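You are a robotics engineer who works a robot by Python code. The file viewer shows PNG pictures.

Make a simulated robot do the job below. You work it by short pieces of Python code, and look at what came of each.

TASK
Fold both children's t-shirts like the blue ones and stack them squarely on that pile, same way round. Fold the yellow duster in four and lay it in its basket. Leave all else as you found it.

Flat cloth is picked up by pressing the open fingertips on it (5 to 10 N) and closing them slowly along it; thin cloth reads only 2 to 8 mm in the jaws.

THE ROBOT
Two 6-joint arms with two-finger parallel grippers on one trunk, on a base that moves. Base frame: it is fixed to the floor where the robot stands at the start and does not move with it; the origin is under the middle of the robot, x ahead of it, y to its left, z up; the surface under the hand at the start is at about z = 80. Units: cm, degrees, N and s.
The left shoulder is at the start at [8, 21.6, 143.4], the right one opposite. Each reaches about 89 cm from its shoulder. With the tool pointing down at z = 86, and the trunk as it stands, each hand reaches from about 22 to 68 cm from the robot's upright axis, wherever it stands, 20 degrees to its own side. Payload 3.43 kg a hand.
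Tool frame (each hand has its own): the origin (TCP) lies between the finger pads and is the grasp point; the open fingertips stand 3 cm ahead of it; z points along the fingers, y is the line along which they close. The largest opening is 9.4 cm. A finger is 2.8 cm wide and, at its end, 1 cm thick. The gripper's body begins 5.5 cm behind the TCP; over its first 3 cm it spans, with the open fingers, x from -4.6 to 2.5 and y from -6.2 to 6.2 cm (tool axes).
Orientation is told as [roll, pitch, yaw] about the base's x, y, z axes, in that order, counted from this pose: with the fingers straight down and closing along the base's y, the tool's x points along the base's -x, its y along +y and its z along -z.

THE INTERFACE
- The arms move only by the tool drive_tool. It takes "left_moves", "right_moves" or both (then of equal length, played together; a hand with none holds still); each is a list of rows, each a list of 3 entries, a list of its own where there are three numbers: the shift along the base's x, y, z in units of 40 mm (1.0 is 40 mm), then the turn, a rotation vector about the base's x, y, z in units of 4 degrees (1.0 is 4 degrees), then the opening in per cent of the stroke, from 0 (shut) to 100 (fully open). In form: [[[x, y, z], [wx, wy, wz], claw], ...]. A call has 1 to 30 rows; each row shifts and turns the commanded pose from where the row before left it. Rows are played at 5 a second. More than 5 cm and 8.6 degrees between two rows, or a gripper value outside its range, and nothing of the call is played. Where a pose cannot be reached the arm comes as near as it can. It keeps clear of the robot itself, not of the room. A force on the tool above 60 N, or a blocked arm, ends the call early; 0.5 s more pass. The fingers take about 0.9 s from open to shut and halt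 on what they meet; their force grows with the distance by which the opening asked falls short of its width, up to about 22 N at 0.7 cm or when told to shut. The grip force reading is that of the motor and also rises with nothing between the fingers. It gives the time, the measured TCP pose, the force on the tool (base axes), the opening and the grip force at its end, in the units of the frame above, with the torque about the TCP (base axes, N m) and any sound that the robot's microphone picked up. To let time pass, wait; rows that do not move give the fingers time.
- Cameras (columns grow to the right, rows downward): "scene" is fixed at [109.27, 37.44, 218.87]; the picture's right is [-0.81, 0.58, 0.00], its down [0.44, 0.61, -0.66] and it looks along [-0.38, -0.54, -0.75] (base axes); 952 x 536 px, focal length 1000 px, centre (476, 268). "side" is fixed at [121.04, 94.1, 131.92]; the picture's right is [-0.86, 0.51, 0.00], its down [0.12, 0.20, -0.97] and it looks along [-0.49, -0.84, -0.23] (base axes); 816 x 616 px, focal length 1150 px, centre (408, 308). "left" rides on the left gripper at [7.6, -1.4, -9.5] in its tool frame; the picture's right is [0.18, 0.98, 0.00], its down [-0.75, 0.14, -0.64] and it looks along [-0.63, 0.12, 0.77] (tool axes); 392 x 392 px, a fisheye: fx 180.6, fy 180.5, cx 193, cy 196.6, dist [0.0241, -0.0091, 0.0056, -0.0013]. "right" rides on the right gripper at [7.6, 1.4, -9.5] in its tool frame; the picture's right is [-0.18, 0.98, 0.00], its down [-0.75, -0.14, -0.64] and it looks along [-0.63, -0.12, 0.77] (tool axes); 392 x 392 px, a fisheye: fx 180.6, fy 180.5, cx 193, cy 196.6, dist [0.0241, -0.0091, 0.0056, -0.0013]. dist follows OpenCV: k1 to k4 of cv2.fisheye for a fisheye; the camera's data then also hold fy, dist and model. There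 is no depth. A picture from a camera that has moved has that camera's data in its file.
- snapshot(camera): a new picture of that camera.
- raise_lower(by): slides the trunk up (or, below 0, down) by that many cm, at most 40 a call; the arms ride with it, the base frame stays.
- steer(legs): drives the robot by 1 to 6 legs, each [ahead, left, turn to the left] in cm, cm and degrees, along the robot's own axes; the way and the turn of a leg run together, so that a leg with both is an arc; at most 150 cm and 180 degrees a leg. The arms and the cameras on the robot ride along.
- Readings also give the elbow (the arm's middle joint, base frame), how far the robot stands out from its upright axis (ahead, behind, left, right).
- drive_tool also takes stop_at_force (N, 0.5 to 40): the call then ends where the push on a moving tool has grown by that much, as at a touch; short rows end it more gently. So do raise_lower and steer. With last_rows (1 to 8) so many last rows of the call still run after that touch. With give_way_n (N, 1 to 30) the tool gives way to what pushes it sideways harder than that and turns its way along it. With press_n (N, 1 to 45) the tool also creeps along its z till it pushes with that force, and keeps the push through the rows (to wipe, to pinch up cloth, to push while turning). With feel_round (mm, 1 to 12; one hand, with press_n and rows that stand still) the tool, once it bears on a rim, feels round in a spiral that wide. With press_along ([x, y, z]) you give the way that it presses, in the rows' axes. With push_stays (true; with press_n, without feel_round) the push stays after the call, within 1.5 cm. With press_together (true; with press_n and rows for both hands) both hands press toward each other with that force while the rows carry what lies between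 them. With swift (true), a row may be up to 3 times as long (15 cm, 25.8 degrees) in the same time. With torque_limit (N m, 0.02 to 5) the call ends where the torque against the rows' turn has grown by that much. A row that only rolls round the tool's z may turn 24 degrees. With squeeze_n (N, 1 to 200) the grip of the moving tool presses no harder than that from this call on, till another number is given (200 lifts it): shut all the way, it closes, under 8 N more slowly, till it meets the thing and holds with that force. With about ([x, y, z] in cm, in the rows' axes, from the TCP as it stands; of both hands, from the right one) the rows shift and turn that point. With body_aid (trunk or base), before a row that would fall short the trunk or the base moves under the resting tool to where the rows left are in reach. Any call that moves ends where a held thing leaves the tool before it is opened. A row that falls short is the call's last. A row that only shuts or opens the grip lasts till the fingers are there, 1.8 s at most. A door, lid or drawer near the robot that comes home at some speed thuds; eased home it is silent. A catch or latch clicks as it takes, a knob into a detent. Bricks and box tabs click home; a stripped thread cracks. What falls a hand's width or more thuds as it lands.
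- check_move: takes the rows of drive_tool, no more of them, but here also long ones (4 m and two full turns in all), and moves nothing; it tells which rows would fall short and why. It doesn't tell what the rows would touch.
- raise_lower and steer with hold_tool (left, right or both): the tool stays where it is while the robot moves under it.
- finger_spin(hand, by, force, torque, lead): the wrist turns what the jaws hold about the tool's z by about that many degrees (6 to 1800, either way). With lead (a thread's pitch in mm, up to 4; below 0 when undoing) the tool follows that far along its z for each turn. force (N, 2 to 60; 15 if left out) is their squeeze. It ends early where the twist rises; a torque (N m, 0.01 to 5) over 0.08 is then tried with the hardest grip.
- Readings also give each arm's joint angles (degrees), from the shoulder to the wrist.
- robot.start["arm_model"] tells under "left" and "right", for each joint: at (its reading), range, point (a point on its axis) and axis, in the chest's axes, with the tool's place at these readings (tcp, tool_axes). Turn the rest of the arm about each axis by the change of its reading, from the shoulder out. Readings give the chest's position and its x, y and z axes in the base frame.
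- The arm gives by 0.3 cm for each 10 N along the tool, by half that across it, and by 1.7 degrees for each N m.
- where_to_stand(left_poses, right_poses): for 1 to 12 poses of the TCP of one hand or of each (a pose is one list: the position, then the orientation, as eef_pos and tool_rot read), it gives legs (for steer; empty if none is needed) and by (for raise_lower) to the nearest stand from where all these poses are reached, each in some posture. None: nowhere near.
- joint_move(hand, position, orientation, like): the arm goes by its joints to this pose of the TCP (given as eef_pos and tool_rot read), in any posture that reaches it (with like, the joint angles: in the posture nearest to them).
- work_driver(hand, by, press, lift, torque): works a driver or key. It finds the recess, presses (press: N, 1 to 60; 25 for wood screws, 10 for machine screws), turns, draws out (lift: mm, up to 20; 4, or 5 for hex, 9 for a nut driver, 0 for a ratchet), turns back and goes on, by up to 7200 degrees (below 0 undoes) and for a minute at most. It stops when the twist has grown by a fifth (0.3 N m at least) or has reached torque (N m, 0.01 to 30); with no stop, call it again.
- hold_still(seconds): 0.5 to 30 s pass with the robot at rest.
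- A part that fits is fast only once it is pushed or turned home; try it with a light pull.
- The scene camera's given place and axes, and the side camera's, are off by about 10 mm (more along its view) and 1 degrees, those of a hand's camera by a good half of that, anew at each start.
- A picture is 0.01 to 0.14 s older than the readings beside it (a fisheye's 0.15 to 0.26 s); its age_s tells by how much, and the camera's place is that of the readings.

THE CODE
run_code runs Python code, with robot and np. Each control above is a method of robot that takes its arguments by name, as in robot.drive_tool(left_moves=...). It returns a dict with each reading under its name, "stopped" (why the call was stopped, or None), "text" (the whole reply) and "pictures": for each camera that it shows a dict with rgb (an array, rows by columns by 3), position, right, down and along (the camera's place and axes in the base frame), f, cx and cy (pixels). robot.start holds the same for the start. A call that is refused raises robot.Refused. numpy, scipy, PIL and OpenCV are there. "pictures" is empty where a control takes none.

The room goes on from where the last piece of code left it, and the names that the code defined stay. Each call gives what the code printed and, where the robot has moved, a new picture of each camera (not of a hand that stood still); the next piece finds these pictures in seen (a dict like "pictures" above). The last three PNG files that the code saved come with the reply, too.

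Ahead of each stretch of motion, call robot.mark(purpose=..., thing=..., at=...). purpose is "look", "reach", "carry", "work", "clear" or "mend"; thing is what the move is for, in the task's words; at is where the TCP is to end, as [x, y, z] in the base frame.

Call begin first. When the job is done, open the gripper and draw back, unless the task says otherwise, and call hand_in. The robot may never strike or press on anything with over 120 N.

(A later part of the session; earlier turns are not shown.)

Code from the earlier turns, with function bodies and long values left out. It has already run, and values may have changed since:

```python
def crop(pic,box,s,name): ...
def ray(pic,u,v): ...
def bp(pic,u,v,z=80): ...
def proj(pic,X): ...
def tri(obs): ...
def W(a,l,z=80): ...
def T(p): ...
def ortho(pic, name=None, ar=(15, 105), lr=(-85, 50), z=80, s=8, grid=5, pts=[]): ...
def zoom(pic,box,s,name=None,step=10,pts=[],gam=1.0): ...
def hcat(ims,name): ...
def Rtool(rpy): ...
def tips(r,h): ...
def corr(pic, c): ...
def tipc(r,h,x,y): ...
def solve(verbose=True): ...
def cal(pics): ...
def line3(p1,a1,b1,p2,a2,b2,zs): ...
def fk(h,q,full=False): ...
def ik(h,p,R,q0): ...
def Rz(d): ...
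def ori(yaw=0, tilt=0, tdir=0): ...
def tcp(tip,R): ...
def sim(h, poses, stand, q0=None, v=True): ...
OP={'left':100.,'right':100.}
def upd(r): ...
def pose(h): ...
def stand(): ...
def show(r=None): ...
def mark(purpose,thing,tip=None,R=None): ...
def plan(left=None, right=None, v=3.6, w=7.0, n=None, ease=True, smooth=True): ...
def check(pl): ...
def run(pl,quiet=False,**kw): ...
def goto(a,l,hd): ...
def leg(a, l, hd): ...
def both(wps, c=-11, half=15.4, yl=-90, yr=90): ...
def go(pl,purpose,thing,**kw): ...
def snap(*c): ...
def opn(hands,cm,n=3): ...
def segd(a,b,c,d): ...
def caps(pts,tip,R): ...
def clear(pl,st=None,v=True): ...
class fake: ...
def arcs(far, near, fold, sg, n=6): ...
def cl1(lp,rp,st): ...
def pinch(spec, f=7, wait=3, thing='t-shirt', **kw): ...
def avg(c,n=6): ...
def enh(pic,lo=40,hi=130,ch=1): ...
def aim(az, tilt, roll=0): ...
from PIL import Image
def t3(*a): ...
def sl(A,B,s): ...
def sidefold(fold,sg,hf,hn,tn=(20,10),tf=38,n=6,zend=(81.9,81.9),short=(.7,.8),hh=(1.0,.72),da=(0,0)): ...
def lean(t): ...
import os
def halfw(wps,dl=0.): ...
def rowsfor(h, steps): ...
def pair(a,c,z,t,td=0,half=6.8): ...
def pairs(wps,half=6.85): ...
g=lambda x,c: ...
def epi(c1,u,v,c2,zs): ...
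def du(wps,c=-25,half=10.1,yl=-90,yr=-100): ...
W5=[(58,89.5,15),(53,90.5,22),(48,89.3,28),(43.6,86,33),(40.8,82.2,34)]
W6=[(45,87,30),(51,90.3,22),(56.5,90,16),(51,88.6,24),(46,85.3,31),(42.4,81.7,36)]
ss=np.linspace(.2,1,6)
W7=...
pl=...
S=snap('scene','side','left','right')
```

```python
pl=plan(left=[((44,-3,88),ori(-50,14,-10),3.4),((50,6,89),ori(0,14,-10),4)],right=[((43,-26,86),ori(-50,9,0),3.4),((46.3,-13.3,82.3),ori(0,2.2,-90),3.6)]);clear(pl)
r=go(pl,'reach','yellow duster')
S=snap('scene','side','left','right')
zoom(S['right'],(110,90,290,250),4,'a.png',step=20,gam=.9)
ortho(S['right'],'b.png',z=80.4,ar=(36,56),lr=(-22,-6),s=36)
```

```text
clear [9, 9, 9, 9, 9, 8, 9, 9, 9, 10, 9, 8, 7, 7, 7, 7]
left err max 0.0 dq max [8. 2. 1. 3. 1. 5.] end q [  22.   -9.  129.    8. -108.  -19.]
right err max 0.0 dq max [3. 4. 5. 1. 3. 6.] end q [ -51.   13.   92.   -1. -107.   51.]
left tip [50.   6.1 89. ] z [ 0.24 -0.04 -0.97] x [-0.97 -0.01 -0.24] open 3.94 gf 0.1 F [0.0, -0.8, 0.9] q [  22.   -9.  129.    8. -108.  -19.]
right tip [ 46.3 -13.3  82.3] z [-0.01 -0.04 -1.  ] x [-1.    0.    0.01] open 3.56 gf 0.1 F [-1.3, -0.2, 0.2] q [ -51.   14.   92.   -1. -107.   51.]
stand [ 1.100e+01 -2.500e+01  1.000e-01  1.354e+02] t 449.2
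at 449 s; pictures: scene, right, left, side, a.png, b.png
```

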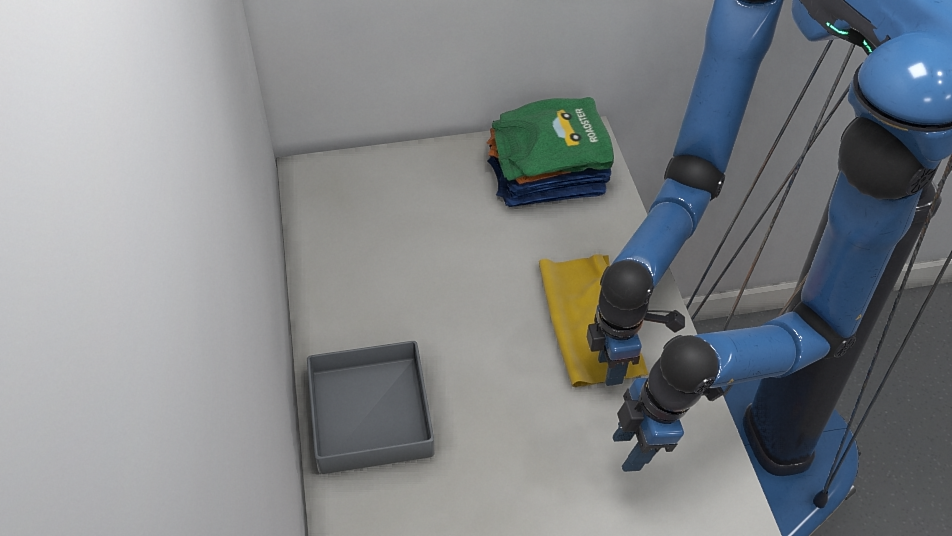

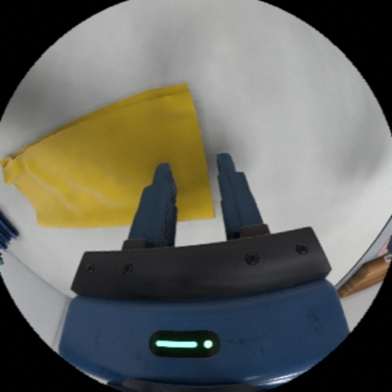

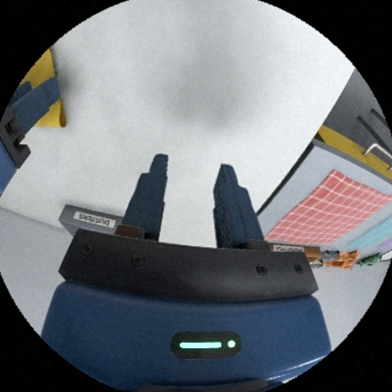

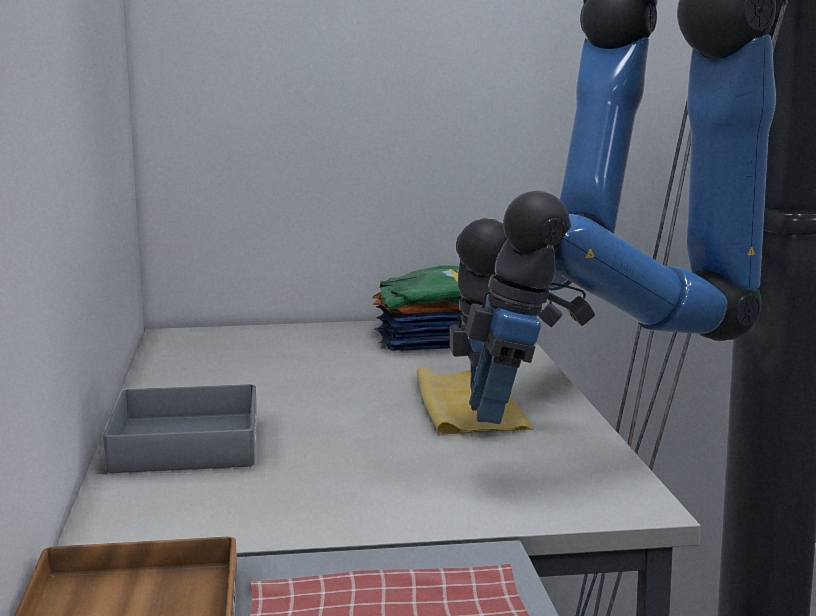

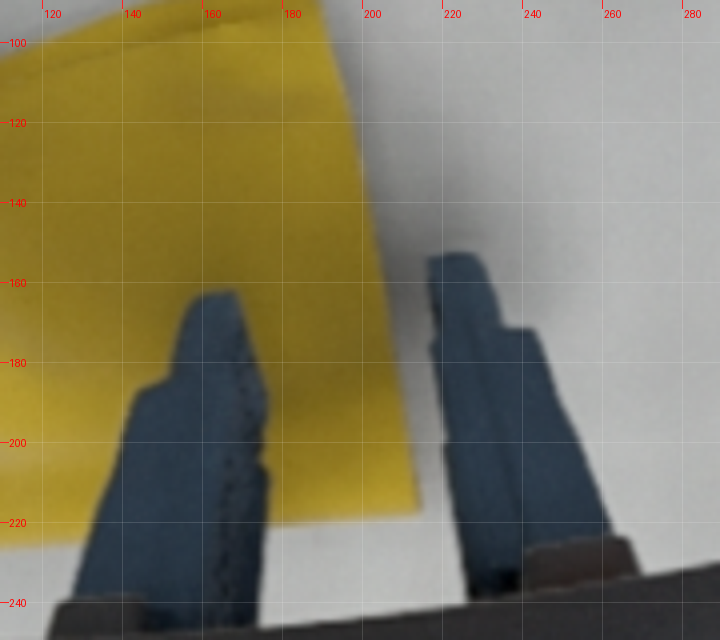

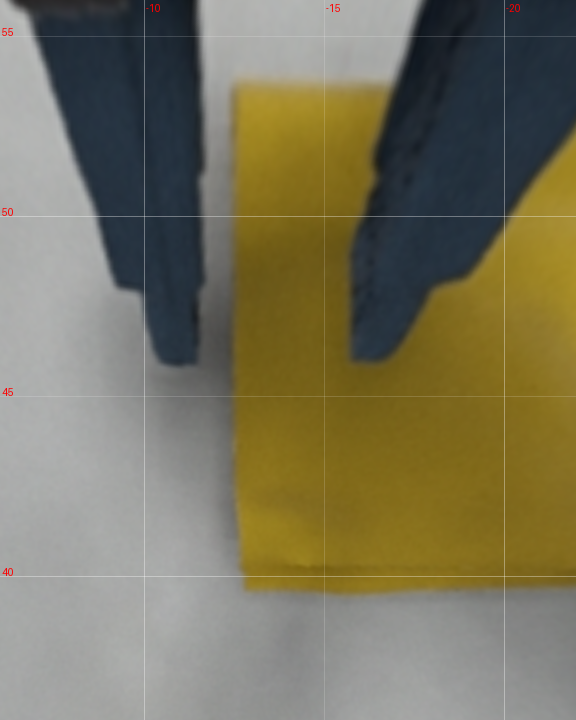

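```python
r=pinch({'right':((-.7,0,-2.0),(0,-1.6,0))},thing='yellow duster')
S=snap('scene','side','right')
zoom(S['right'],(110,70,290,250),4.5,'a.png',step=20,gam=.9)
zoom(S['side'],(400,350,560,450),6,'b.png',step=20,gam=.9)
```

```text
left tip [50.  6. 89.] z [ 0.24 -0.04 -0.97] x [-0.97 -0.01 -0.24] open 3.94 gf 0.0 F [0.2, -0.3, 0.8] q [  22.   -9.  129.    8. -108.  -19.]
right tip [ 45.5 -14.8  80.2] z [-0.   -0.04 -1.  ] x [-1.  0.  0.] open 0.56 gf 2.4 F [0.2, 1.4, 8.4] q [ -51.   10.   92.   -1. -104.   51.]
stand [ 1.090e+01 -2.500e+01  1.000e-01  1.354e+02] t 456.9
at 457 s; pictures: scene, right, side, a.png, b.png
```

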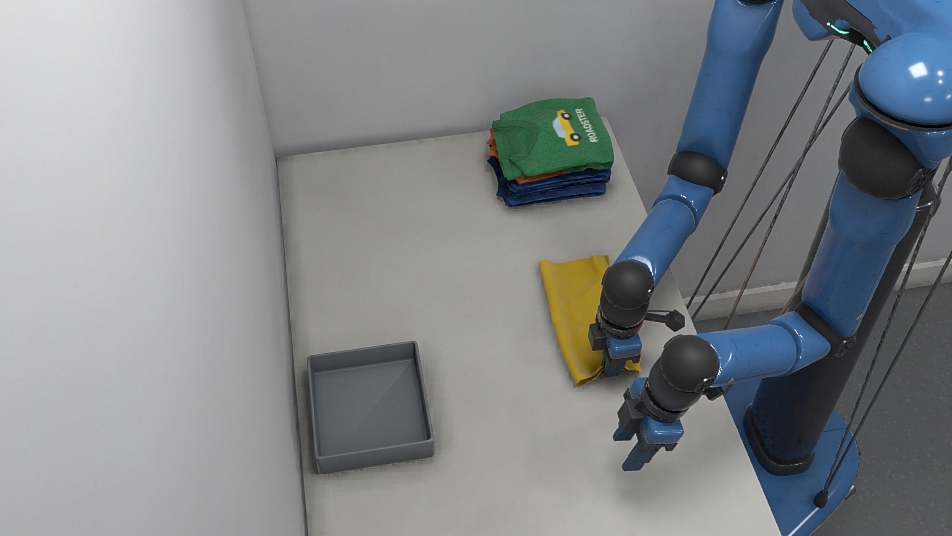

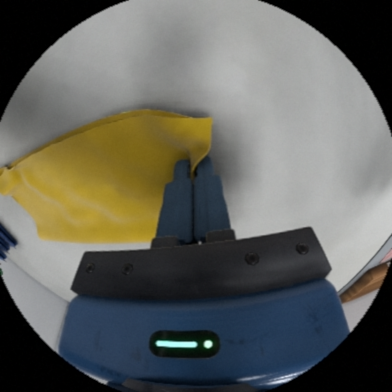

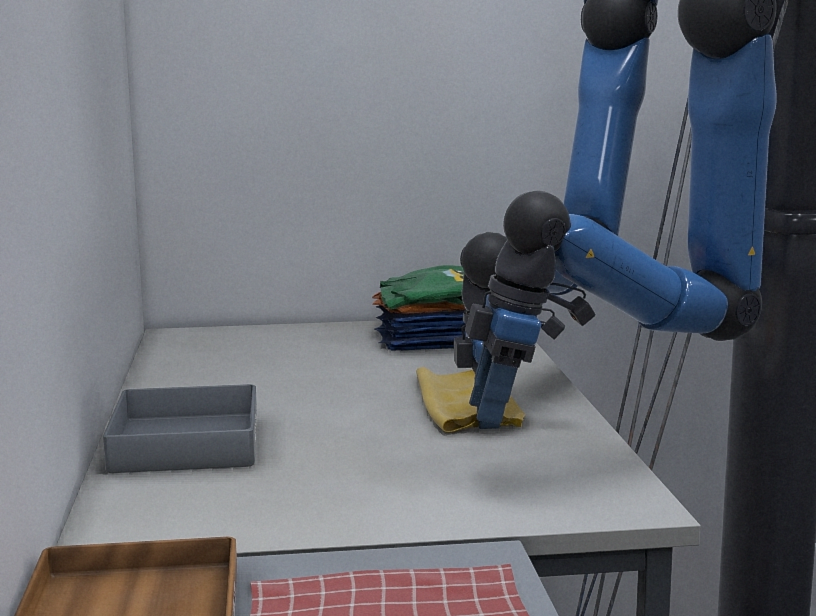

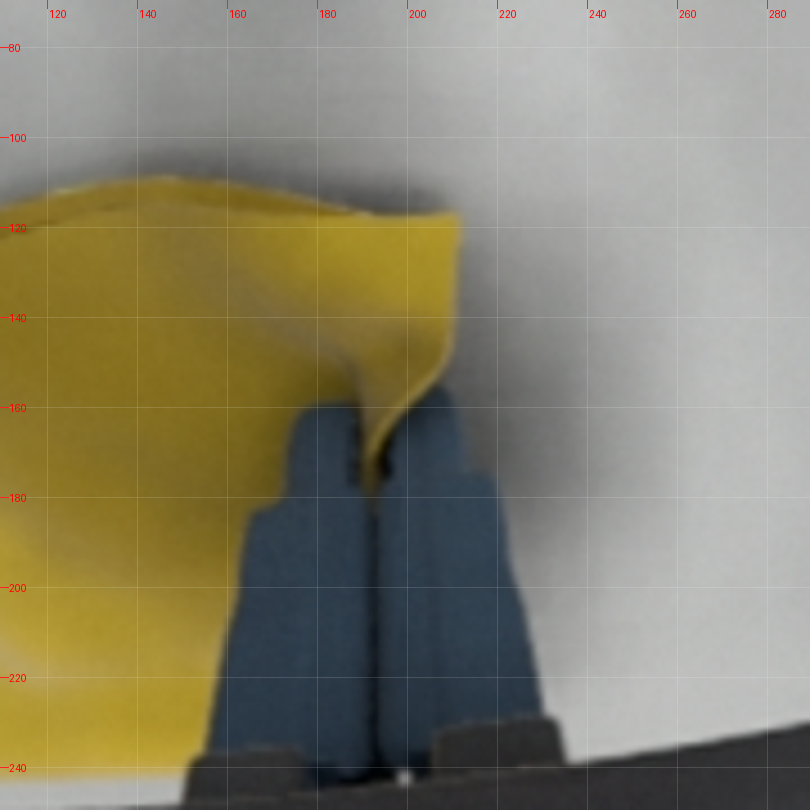

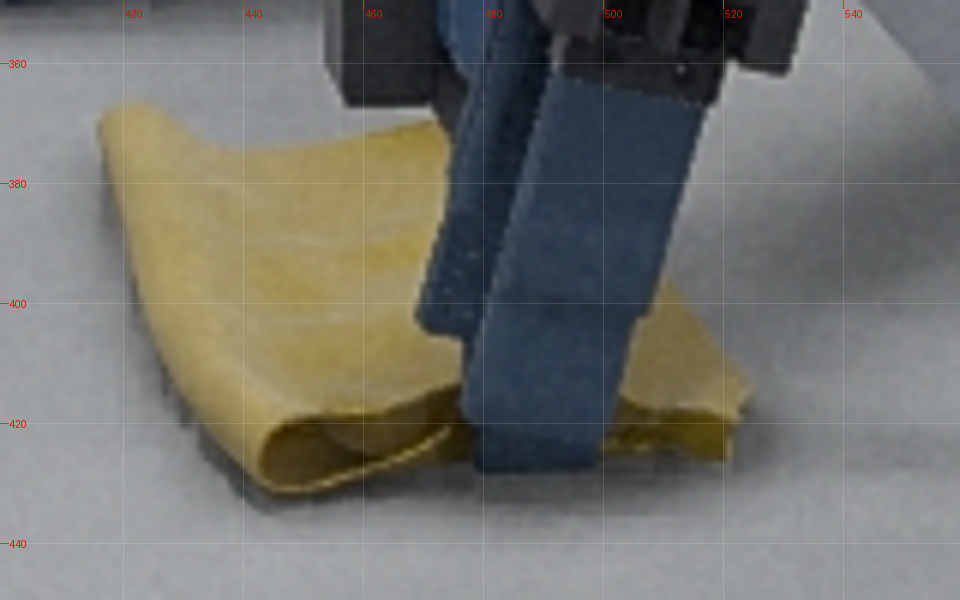

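```python
S=snap('scene','side','right','left')
print(pose('right')[0], pose('left')[0], OP, stand())
ortho(S['scene'],'a.png',z=80.5,ar=(28,100),lr=(-55,10),s=10)
from PIL import Image
Image.fromarray(S['right']['rgb']).resize((784,784),Image.LANCZOS).save('b.png')
Image.fromarray(S['side']['rgb']).save('c.png')
```

```text
[ 45.50223906 -14.7958233   80.20201938] [49.95988507  5.97666691 88.98210938] {'left': 42.5531914893617, 'right': 0.0} (np.float64(10.936912651210532), np.float64(-24.98112170539568), np.float64(0.12808763250904656), np.float64(135.43))
at 457 s; pictures: a.png, b.png, c.png
```

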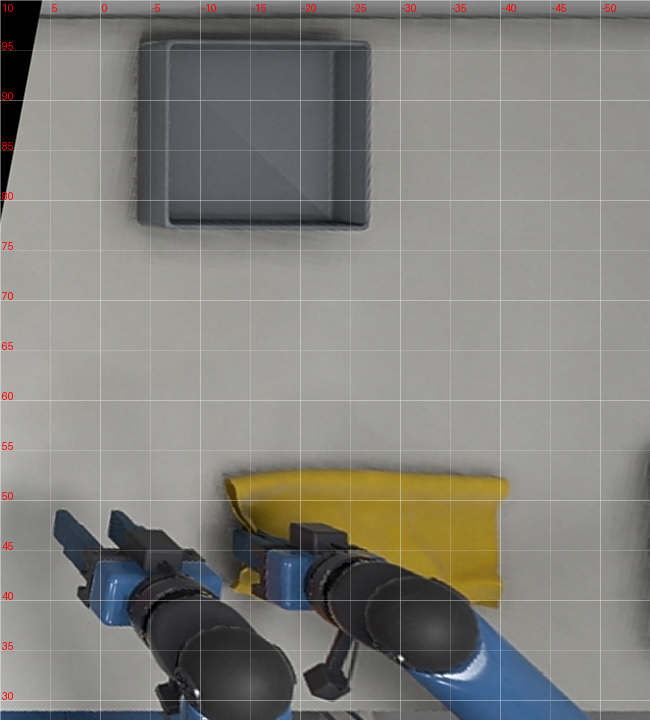

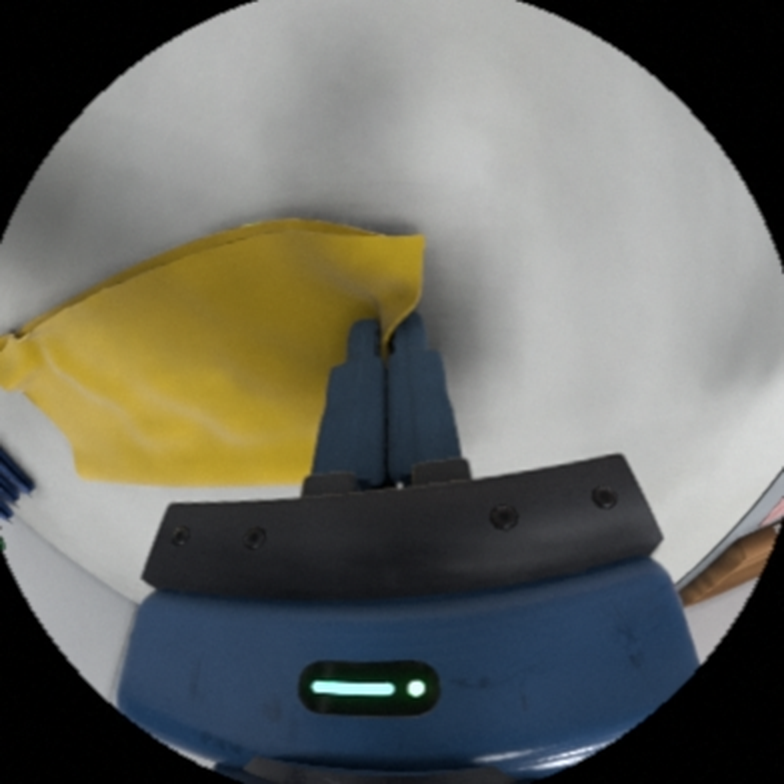

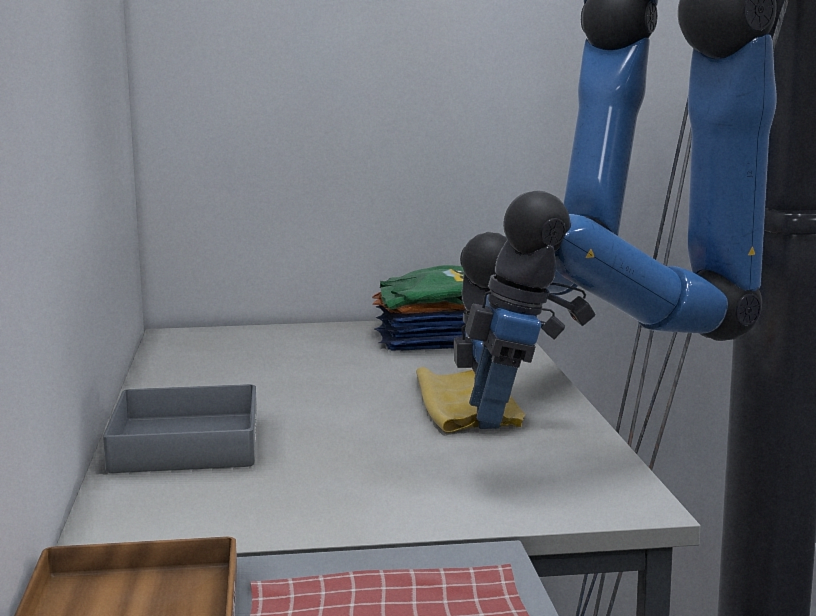

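```python
wp=[((45.5,-15.4,83.0),ori(0,4,90),0),((45.5,-18.0,86.6),ori(0,12,90),0),((45.4,-22.5,89.2),ori(0,20,90),0),((45.4,-27.5,89.2),ori(0,27,90),0),((45.3,-31.0,87.3),ori(0,31,90),0)]
pl=plan(right=wp,v=2.2)
print(check(pl)); print(clear(pl))
r=go(pl,'work','yellow duster')
S=snap('scene','side','right','left')
ortho(S['scene'],'a.png',z=80.5,ar=(28,70),lr=(-55,0),s=14)
Image.fromarray(S['left']['rgb']).resize((784,784),Image.LANCZOS).save('b.png')
zoom(S['side'],(380,280,580,460),4,'c.png',step=20)
```

```text
12 rows: every row is in reach
None
clear [9, 9, 9, 10, 12, 14, 16, 19, 21, 24, 26, 28, 29]
left err max 0.0 dq max [0. 0. 0. 0. 0. 0.] end q [  22.   -9.  129.    8. -108.  -19.]
right err max 0.0 dq max [6. 3. 6. 4. 1. 5.] end q [  -7.  -13.  124.   32. -105.   17.]
8.869463645259437
left tip [50.  6. 89.] z [ 0.24 -0.04 -0.97] x [-0.97 -0.01 -0.24] open 3.94 gf 0.0 F [0.2, 0.3, -0.5] q [  22.   -9.  129.    8. -108.  -19.]
right tip [ 45.3 -31.2  87. ] z [-0.    0.52 -0.86] x [-1. -0.  0.] open 0.25 gf 22.3 F [-2.6, 0.5, 3.3] q [  -7.  -13.  124.   32. -104.   17.]
stand [ 1.100e+01 -2.500e+01  1.000e-01  1.354e+02] t 459.7
at 460 s; pictures: scene, right, side, a.png, b.png, c.png
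```

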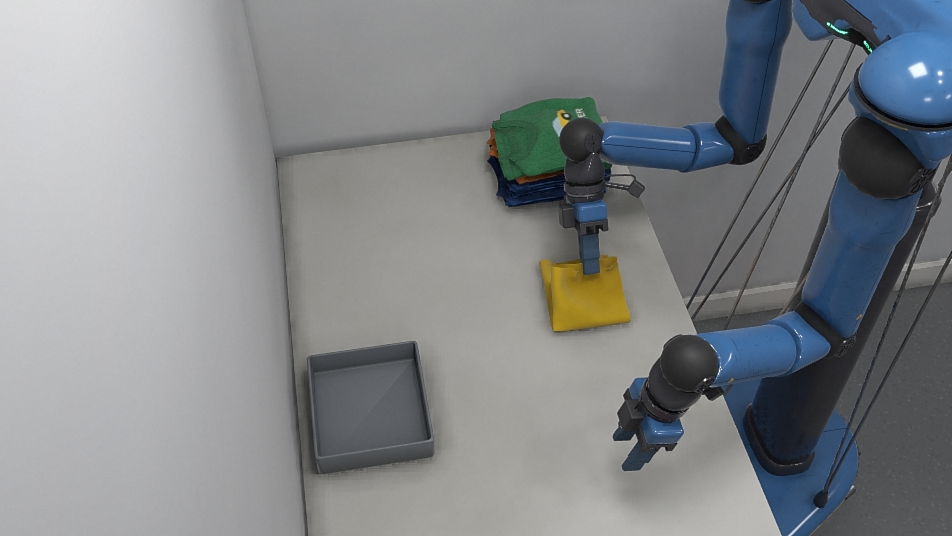

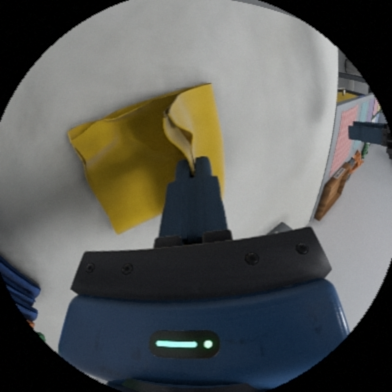

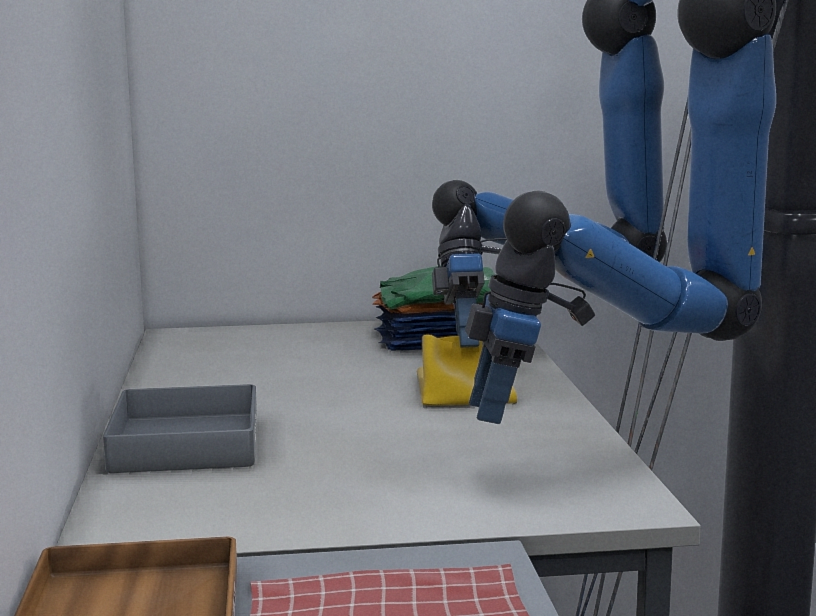

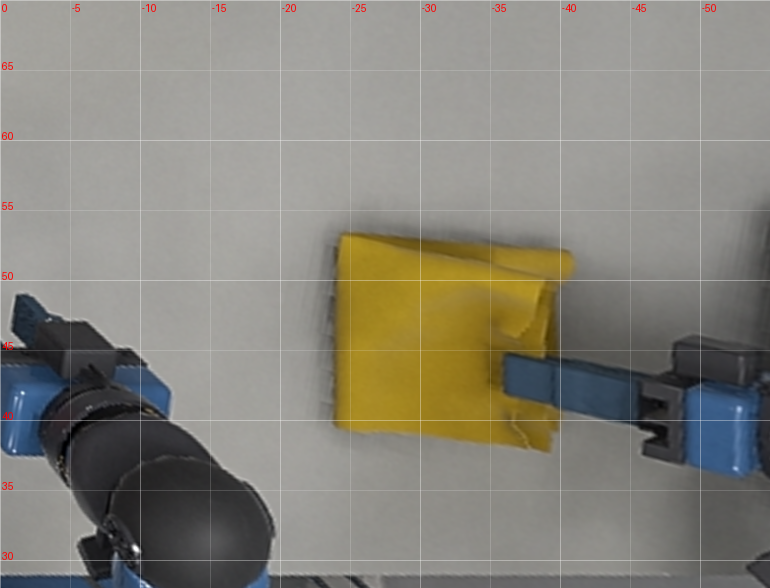

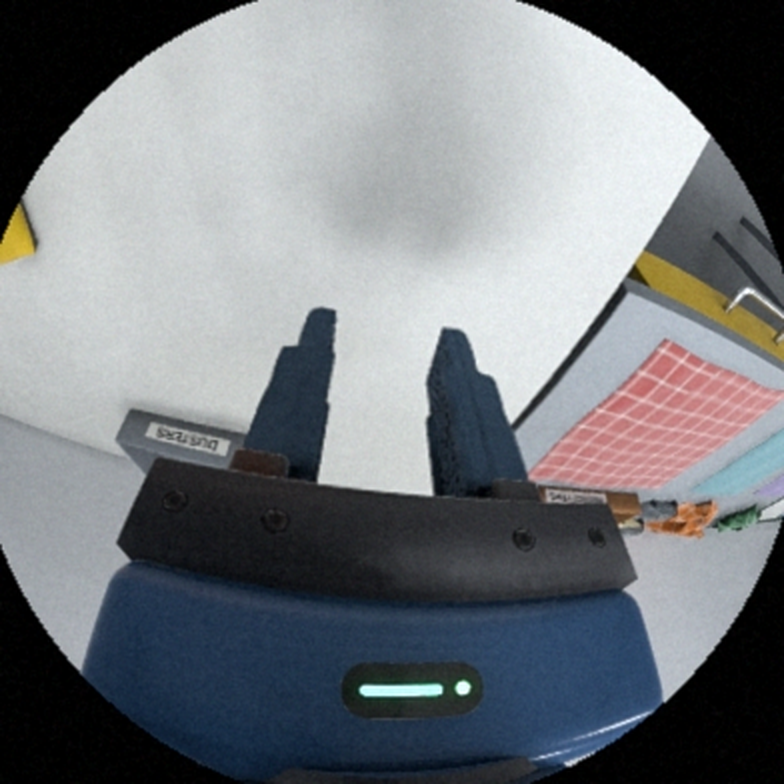

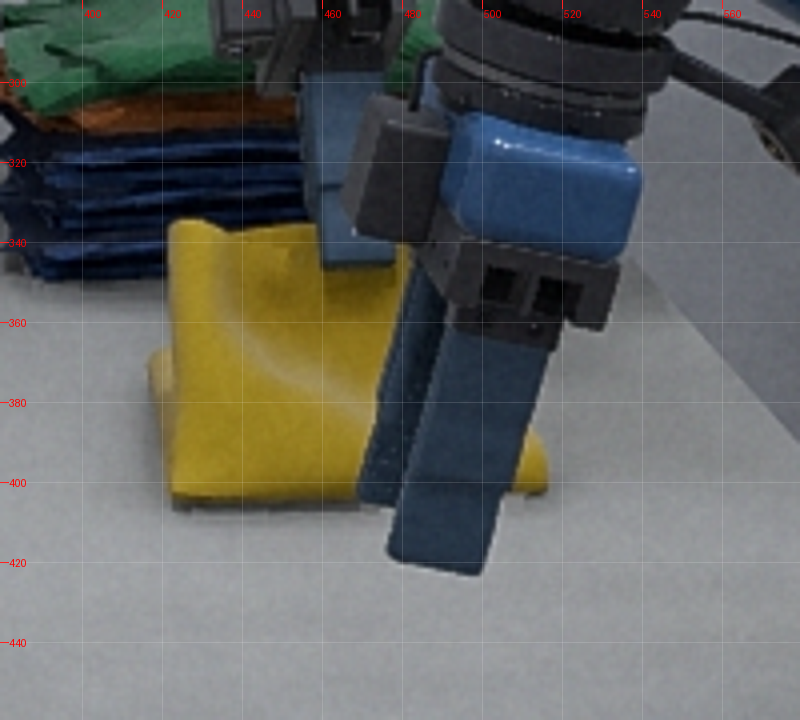

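```python
wp=[((45.3,-33.8,85.2),ori(0,35,90),0),((45.2,-35.6,83.3),ori(0,38,90),0),((45.2,-36.3,82.4),ori(0,40,90),0)]
pl=plan(right=wp,v=1.6)
print(check(pl)); print(clear(pl))
r=go(pl,'work','yellow duster')
S=snap('scene','side','right','left')
ortho(S['scene'],'a.png',z=81,ar=(33,60),lr=(-48,-18),s=26,grid=2)
Image.fromarray(S['right']['rgb']).resize((980,980),Image.LANCZOS).save('b.png')
zoom(S['side'],(380,280,580,460),4,'c.png',step=20)
```

```text
6 rows: every row is in reach
None
clear [29, 30, 32, 32, 32, 32, 32]
left err max 0.0 dq max [0. 0. 0. 0. 0. 0.] end q [  22.   -9.  129.    8. -108.  -19.]
right err max 0.0 dq max [4. 1. 3. 2. 0. 4.] end q [  11.  -14.  113.   40. -103.   -3.]
29.29546064349763
left tip [50.  6. 89.] z [ 0.24 -0.04 -0.97] x [-0.97 -0.01 -0.24] open 3.94 gf 0.0 F [0.3, 0.2, -0.6] q [  22.   -9.  129.    8. -108.  -19.]
right tip [ 45.2 -36.3  82.4] z [ 0.01  0.64 -0.77] x [-1.    0.   -0.01] open 0.25 gf 21.8 F [-2.7, 1.7, 2.7] q [  11.  -14.  113.   40. -103.   -3.]
stand [ 1.100e+01 -2.500e+01  1.000e-01  1.354e+02] t 465.1
at 465 s; pictures: scene, right, side, a.png, b.png, c.png
```

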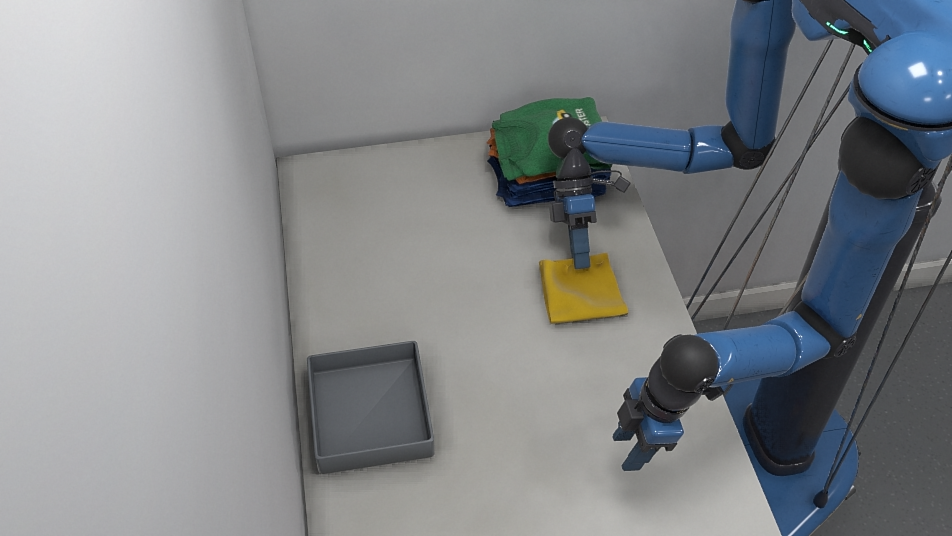

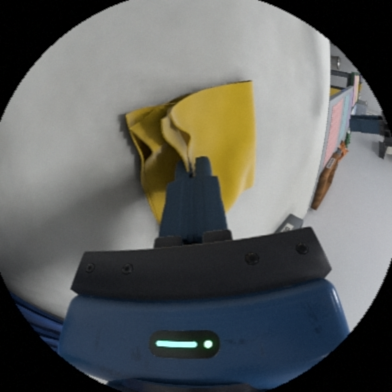

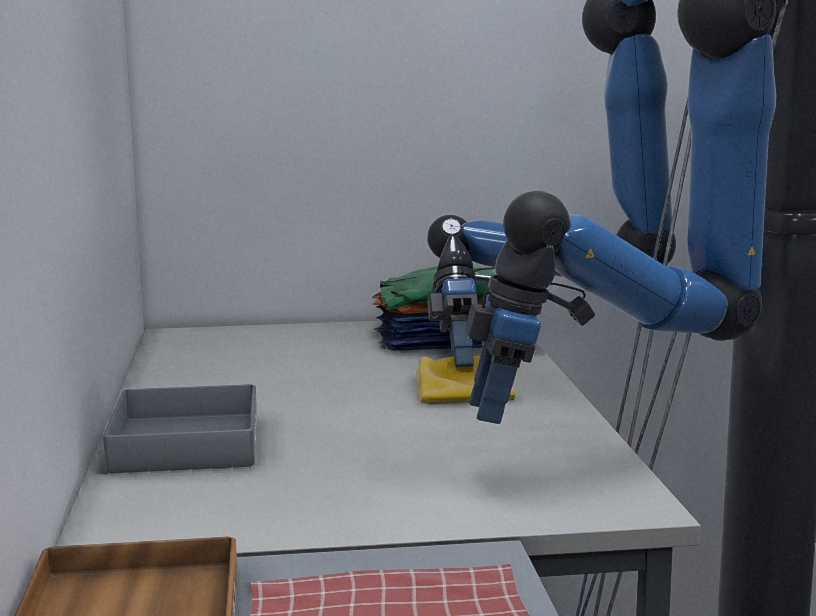

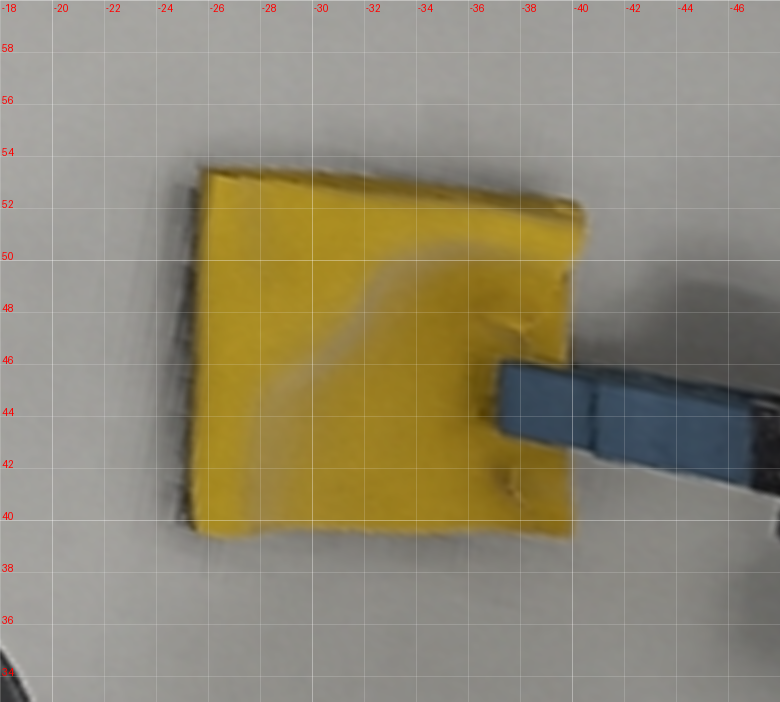

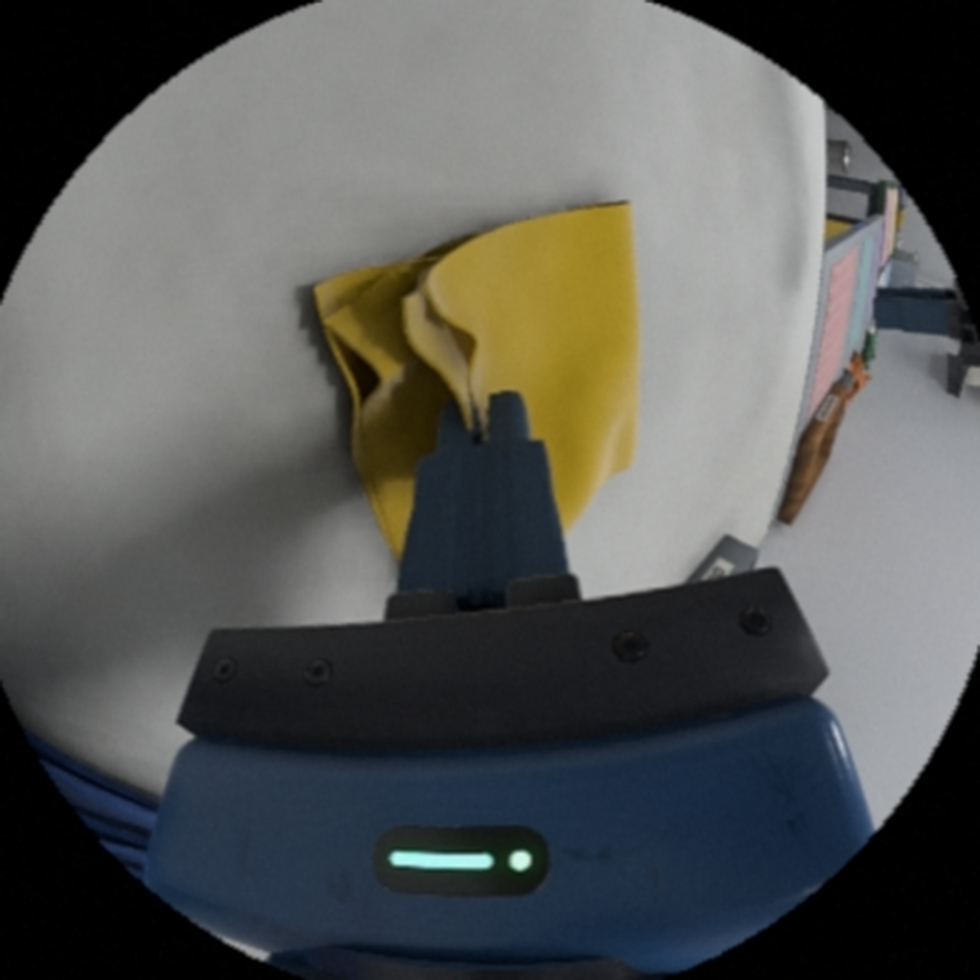

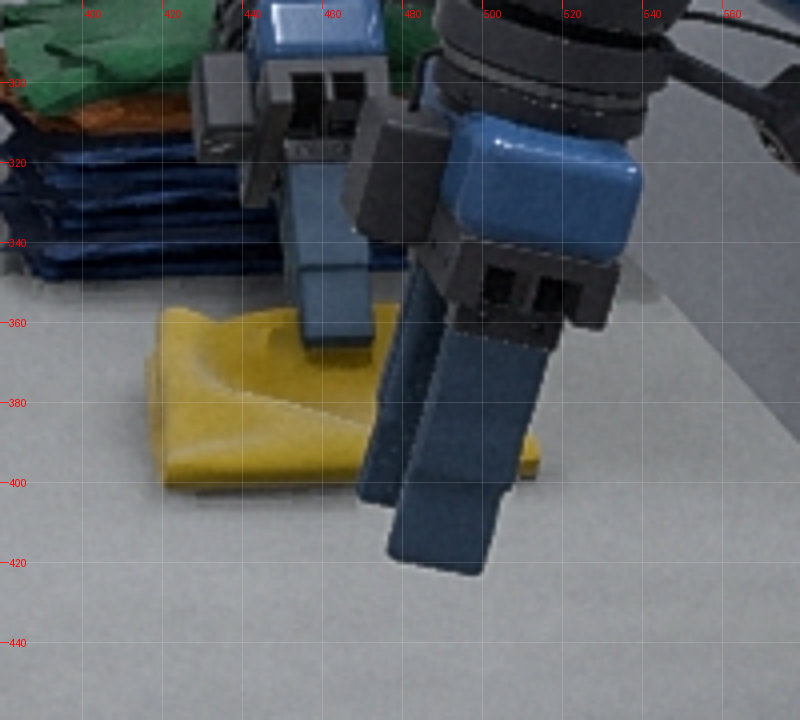

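```python
import inspect
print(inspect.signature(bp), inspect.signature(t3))
P=S['right']
for nm,(u,v),z in [('low near-right',(315,287),80.2),('low mid',(358,470),80.3),('low far',(398,560),80.3),('crease near',(630,203),80.8),('crease far',(632,467),81)]:
    print(nm, np.round(T(bp(P,u/2.5,v/2.5,z)),1))
zoom(S['scene'],(525,235,645,335),8,'a.png',step=10)
zoom(S['right'],(110,60,280,240),5,'b.png',step=10,gam=0.8)
```

```text
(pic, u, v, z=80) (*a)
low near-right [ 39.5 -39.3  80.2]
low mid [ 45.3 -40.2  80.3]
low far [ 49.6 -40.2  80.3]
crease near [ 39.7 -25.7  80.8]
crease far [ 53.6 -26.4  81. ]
at 465 s; pictures: a.png, b.png
```

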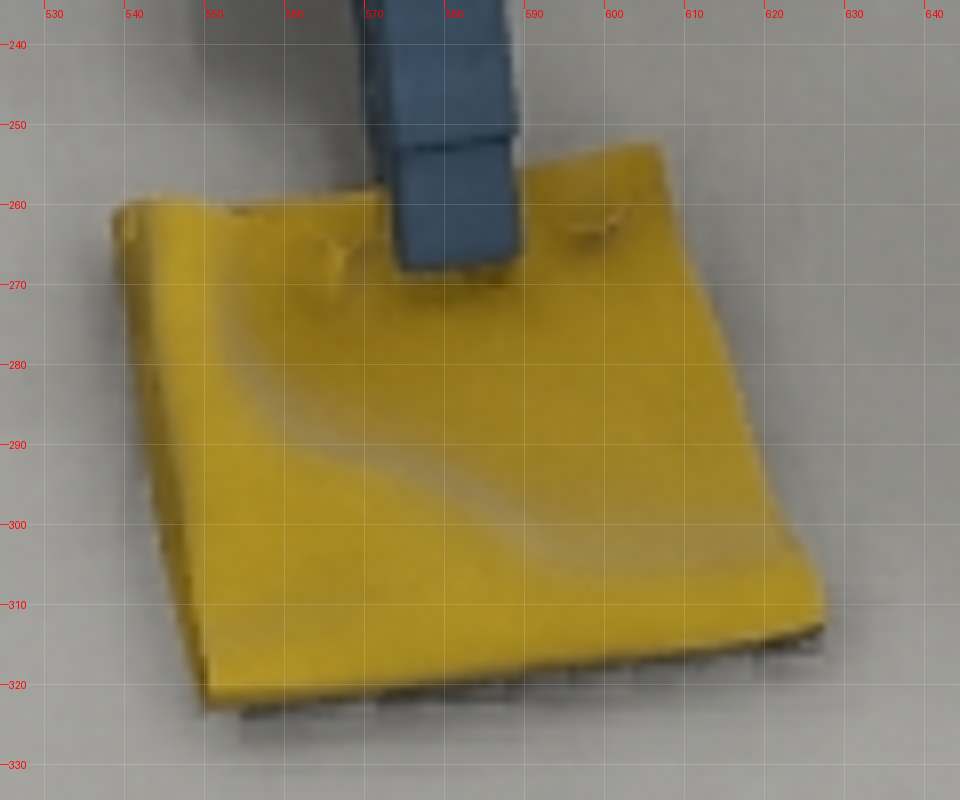

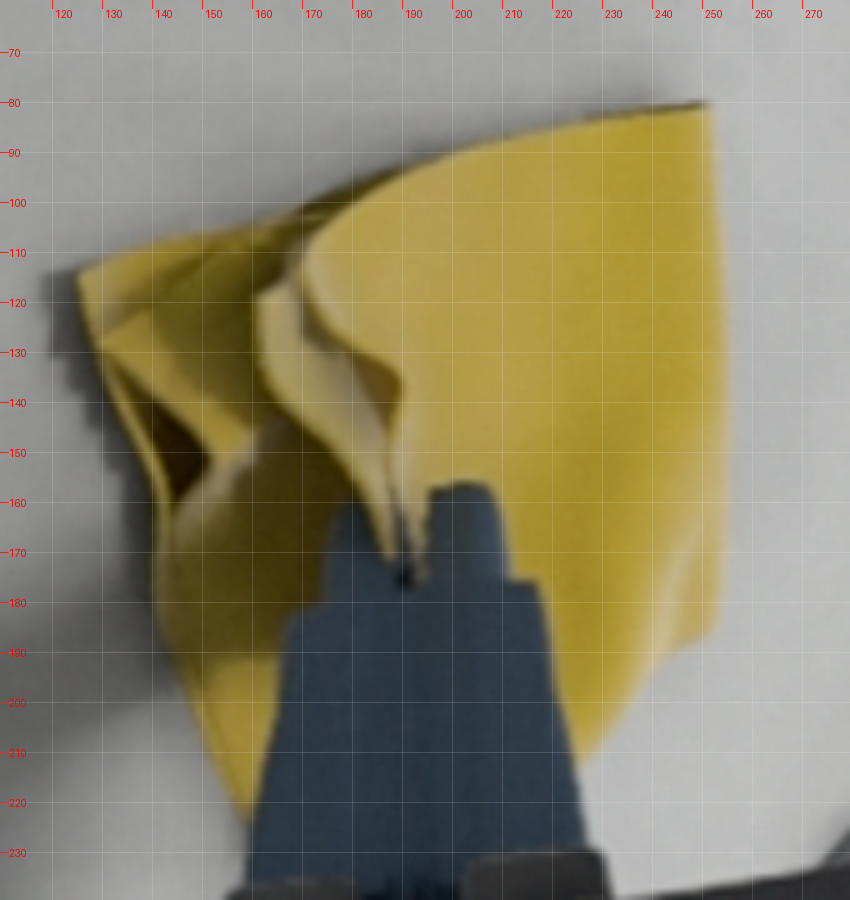

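```python
R=ori(0,42,90)
pl=plan(right=[((45.2,-37.3,82.0),R,0)],n=3)
r=go(pl,'work','yellow duster',quiet=True)
up=np.array([0,np.cos(np.radians(42)),np.sin(np.radians(42))])
p0=np.array([45.2,-37.3,82.0])+up*0.7
pl=plan(right=[(p0,R,1.8)],n=3)
r=go(pl,'clear','yellow duster',quiet=True)
pl=plan(right=[(p0+[0,-2.0,0.1],R,2.0),(p0+[0,-4.0,0.8],R,2.2),(p0+[-1,-6.0,5],ori(0,32,90),2.5),((42,-45,93),ori(0,18,60),3.0)],v=2.4)
print(check(pl)); print(clear(pl))
r=go(pl,'clear','yellow duster')
S=snap('scene','side','right','left')
ortho(S['scene'],'a.png',z=81,ar=(33,60),lr=(-48,-18),s=26,grid=2)
Image.fromarray(S['right']['rgb']).resize((980,980),Image.LANCZOS).save('b.png')
zoom(S['side'],(380,280,580,460),4,'c.png',step=20)
```

```text
8 rows: right hand would fall short: row 5 (row 5: joint 5 at its end (1 is at the shoulder); short by 2.6 cm and 5.0 degrees; the last pose is in reach with the trunk moved by 5.0 cm; with body_aid the robot looks for a place from which the rows are in reach)
None
clear [31, 31, 31, 31, 31, 31, 31, 31, 31]
left err max 0.0 dq max [0. 0. 0. 0. 0. 0.] end q [  22.   -9.  129.    8. -108.  -19.]
right err max 1.3 dq max [4. 3. 8. 5. 3. 3.] end q [  13.  -21.  144.   19. -115.   -4.]
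30.679914855855444
NOT RUN right hand would fall short: row 5 (row 5: joint 5 at its end (1 is at the shoulder); short by 2.6 cm and 5.0 degrees; the last pose is in reach with the trunk moved by 5.0 cm; with body_aid the robot looks for a place from which the rows are in reach)
Traceback (most recent call last):
  File "code160", line 10, in <module>
    r=go(pl,'clear','yellow duster')
  File "code14", line 6, in go
    if not t['text'].startswith('every row is in reach'): print('NOT RUN',t['text']);raise SystemError('unreachable')
                                                                                     ^^^^^^^^^^^^^^^^^^^^^^^^^^^^^^^^
SystemError: unreachable
at 467 s; pictures: scene, right, side
```

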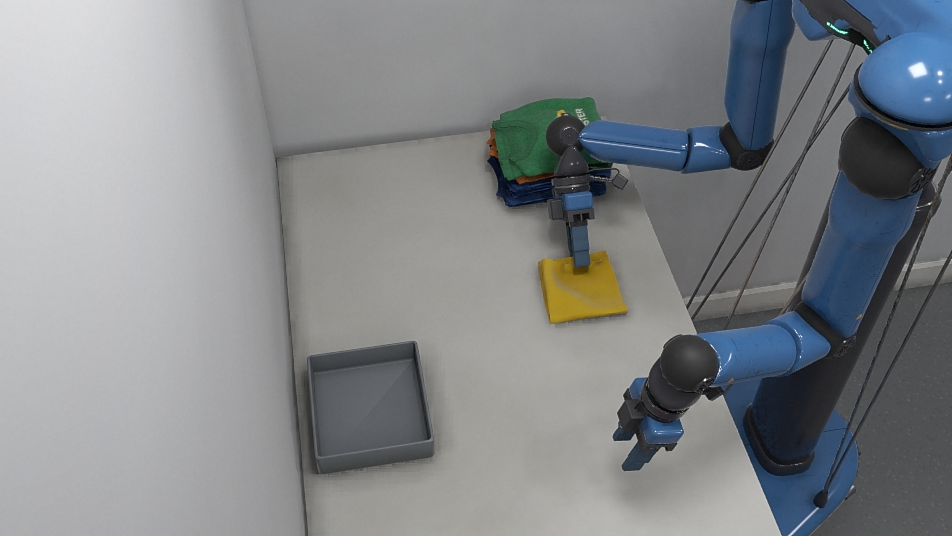

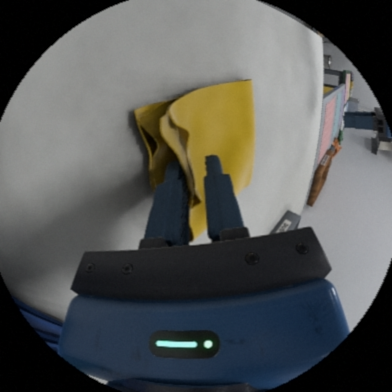

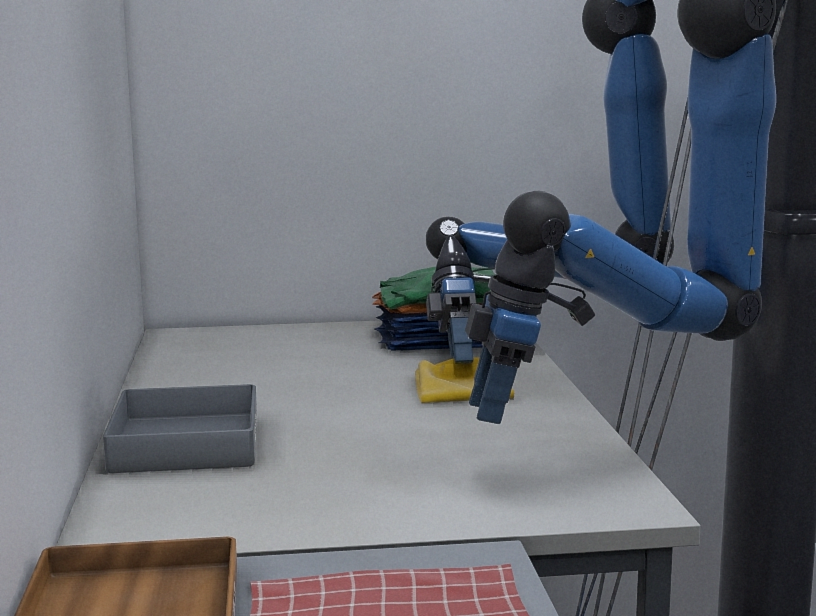

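```python
p0,R0=pose('right'); print(p0)
pl=plan(right=[(p0+[0,-1.8,0.0],ori(0,37,90),2.0),(p0+[0,-3.8,0.3],ori(0,29,88),2.2),(p0+[0,-5.8,3.5],ori(0,20,70),2.5),((45,-45,91),ori(0,22,15),3.0)],v=2.4)
print(check(pl)); print(clear(pl))
r=go(pl,'clear','yellow duster')
S=snap('scene','side','right','left')
ortho(S['scene'],'a.png',z=81,ar=(33,60),lr=(-48,-18),s=26,grid=2)
Image.fromarray(S['right']['rgb']).resize((980,980),Image.LANCZOS).save('b.png')
zoom(S['side'],(380,280,580,460),4,'c.png',step=20)
```

```text
[ 45.28466551 -36.74113407  82.52056552]
9 rows: every row is in reach
None
clear [31, 33, 33, 33, 33, 32, 32, 31, 30, 30]
left err max 0.0 dq max [0. 0. 0. 0. 0. 0.] end q [  -8.  -12.  123.  -42. -100.    1.]
right err max 0.8 dq max [2. 2. 9. 5. 1. 2.] end q [  38.  -15.  123.   55. -115.  -25.]
29.89835965915338
left tip [49.8  8.  89.6] z [ 0.18  0.64 -0.75] x [-0.97 -0.01 -0.24] open 3.94 gf 0.1 F [1.4, 0.8, 0.3] q [  22.   -9.  129.    8. -108.  -19.]
right tip [ 45.  -45.   91.1] z [ 0.26  0.73 -0.63] x [-0.93  0.02 -0.37] open 3.1 gf 0.1 F [-1.3, -0.5, 0.8] q [  8. -25. 142.   8. -96.  -6.]
stand [ 1.100e+01 -2.500e+01  1.000e-01  1.354e+02] t 469.4
at 469 s; pictures: scene, right, side, a.png, b.png, c.png
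```

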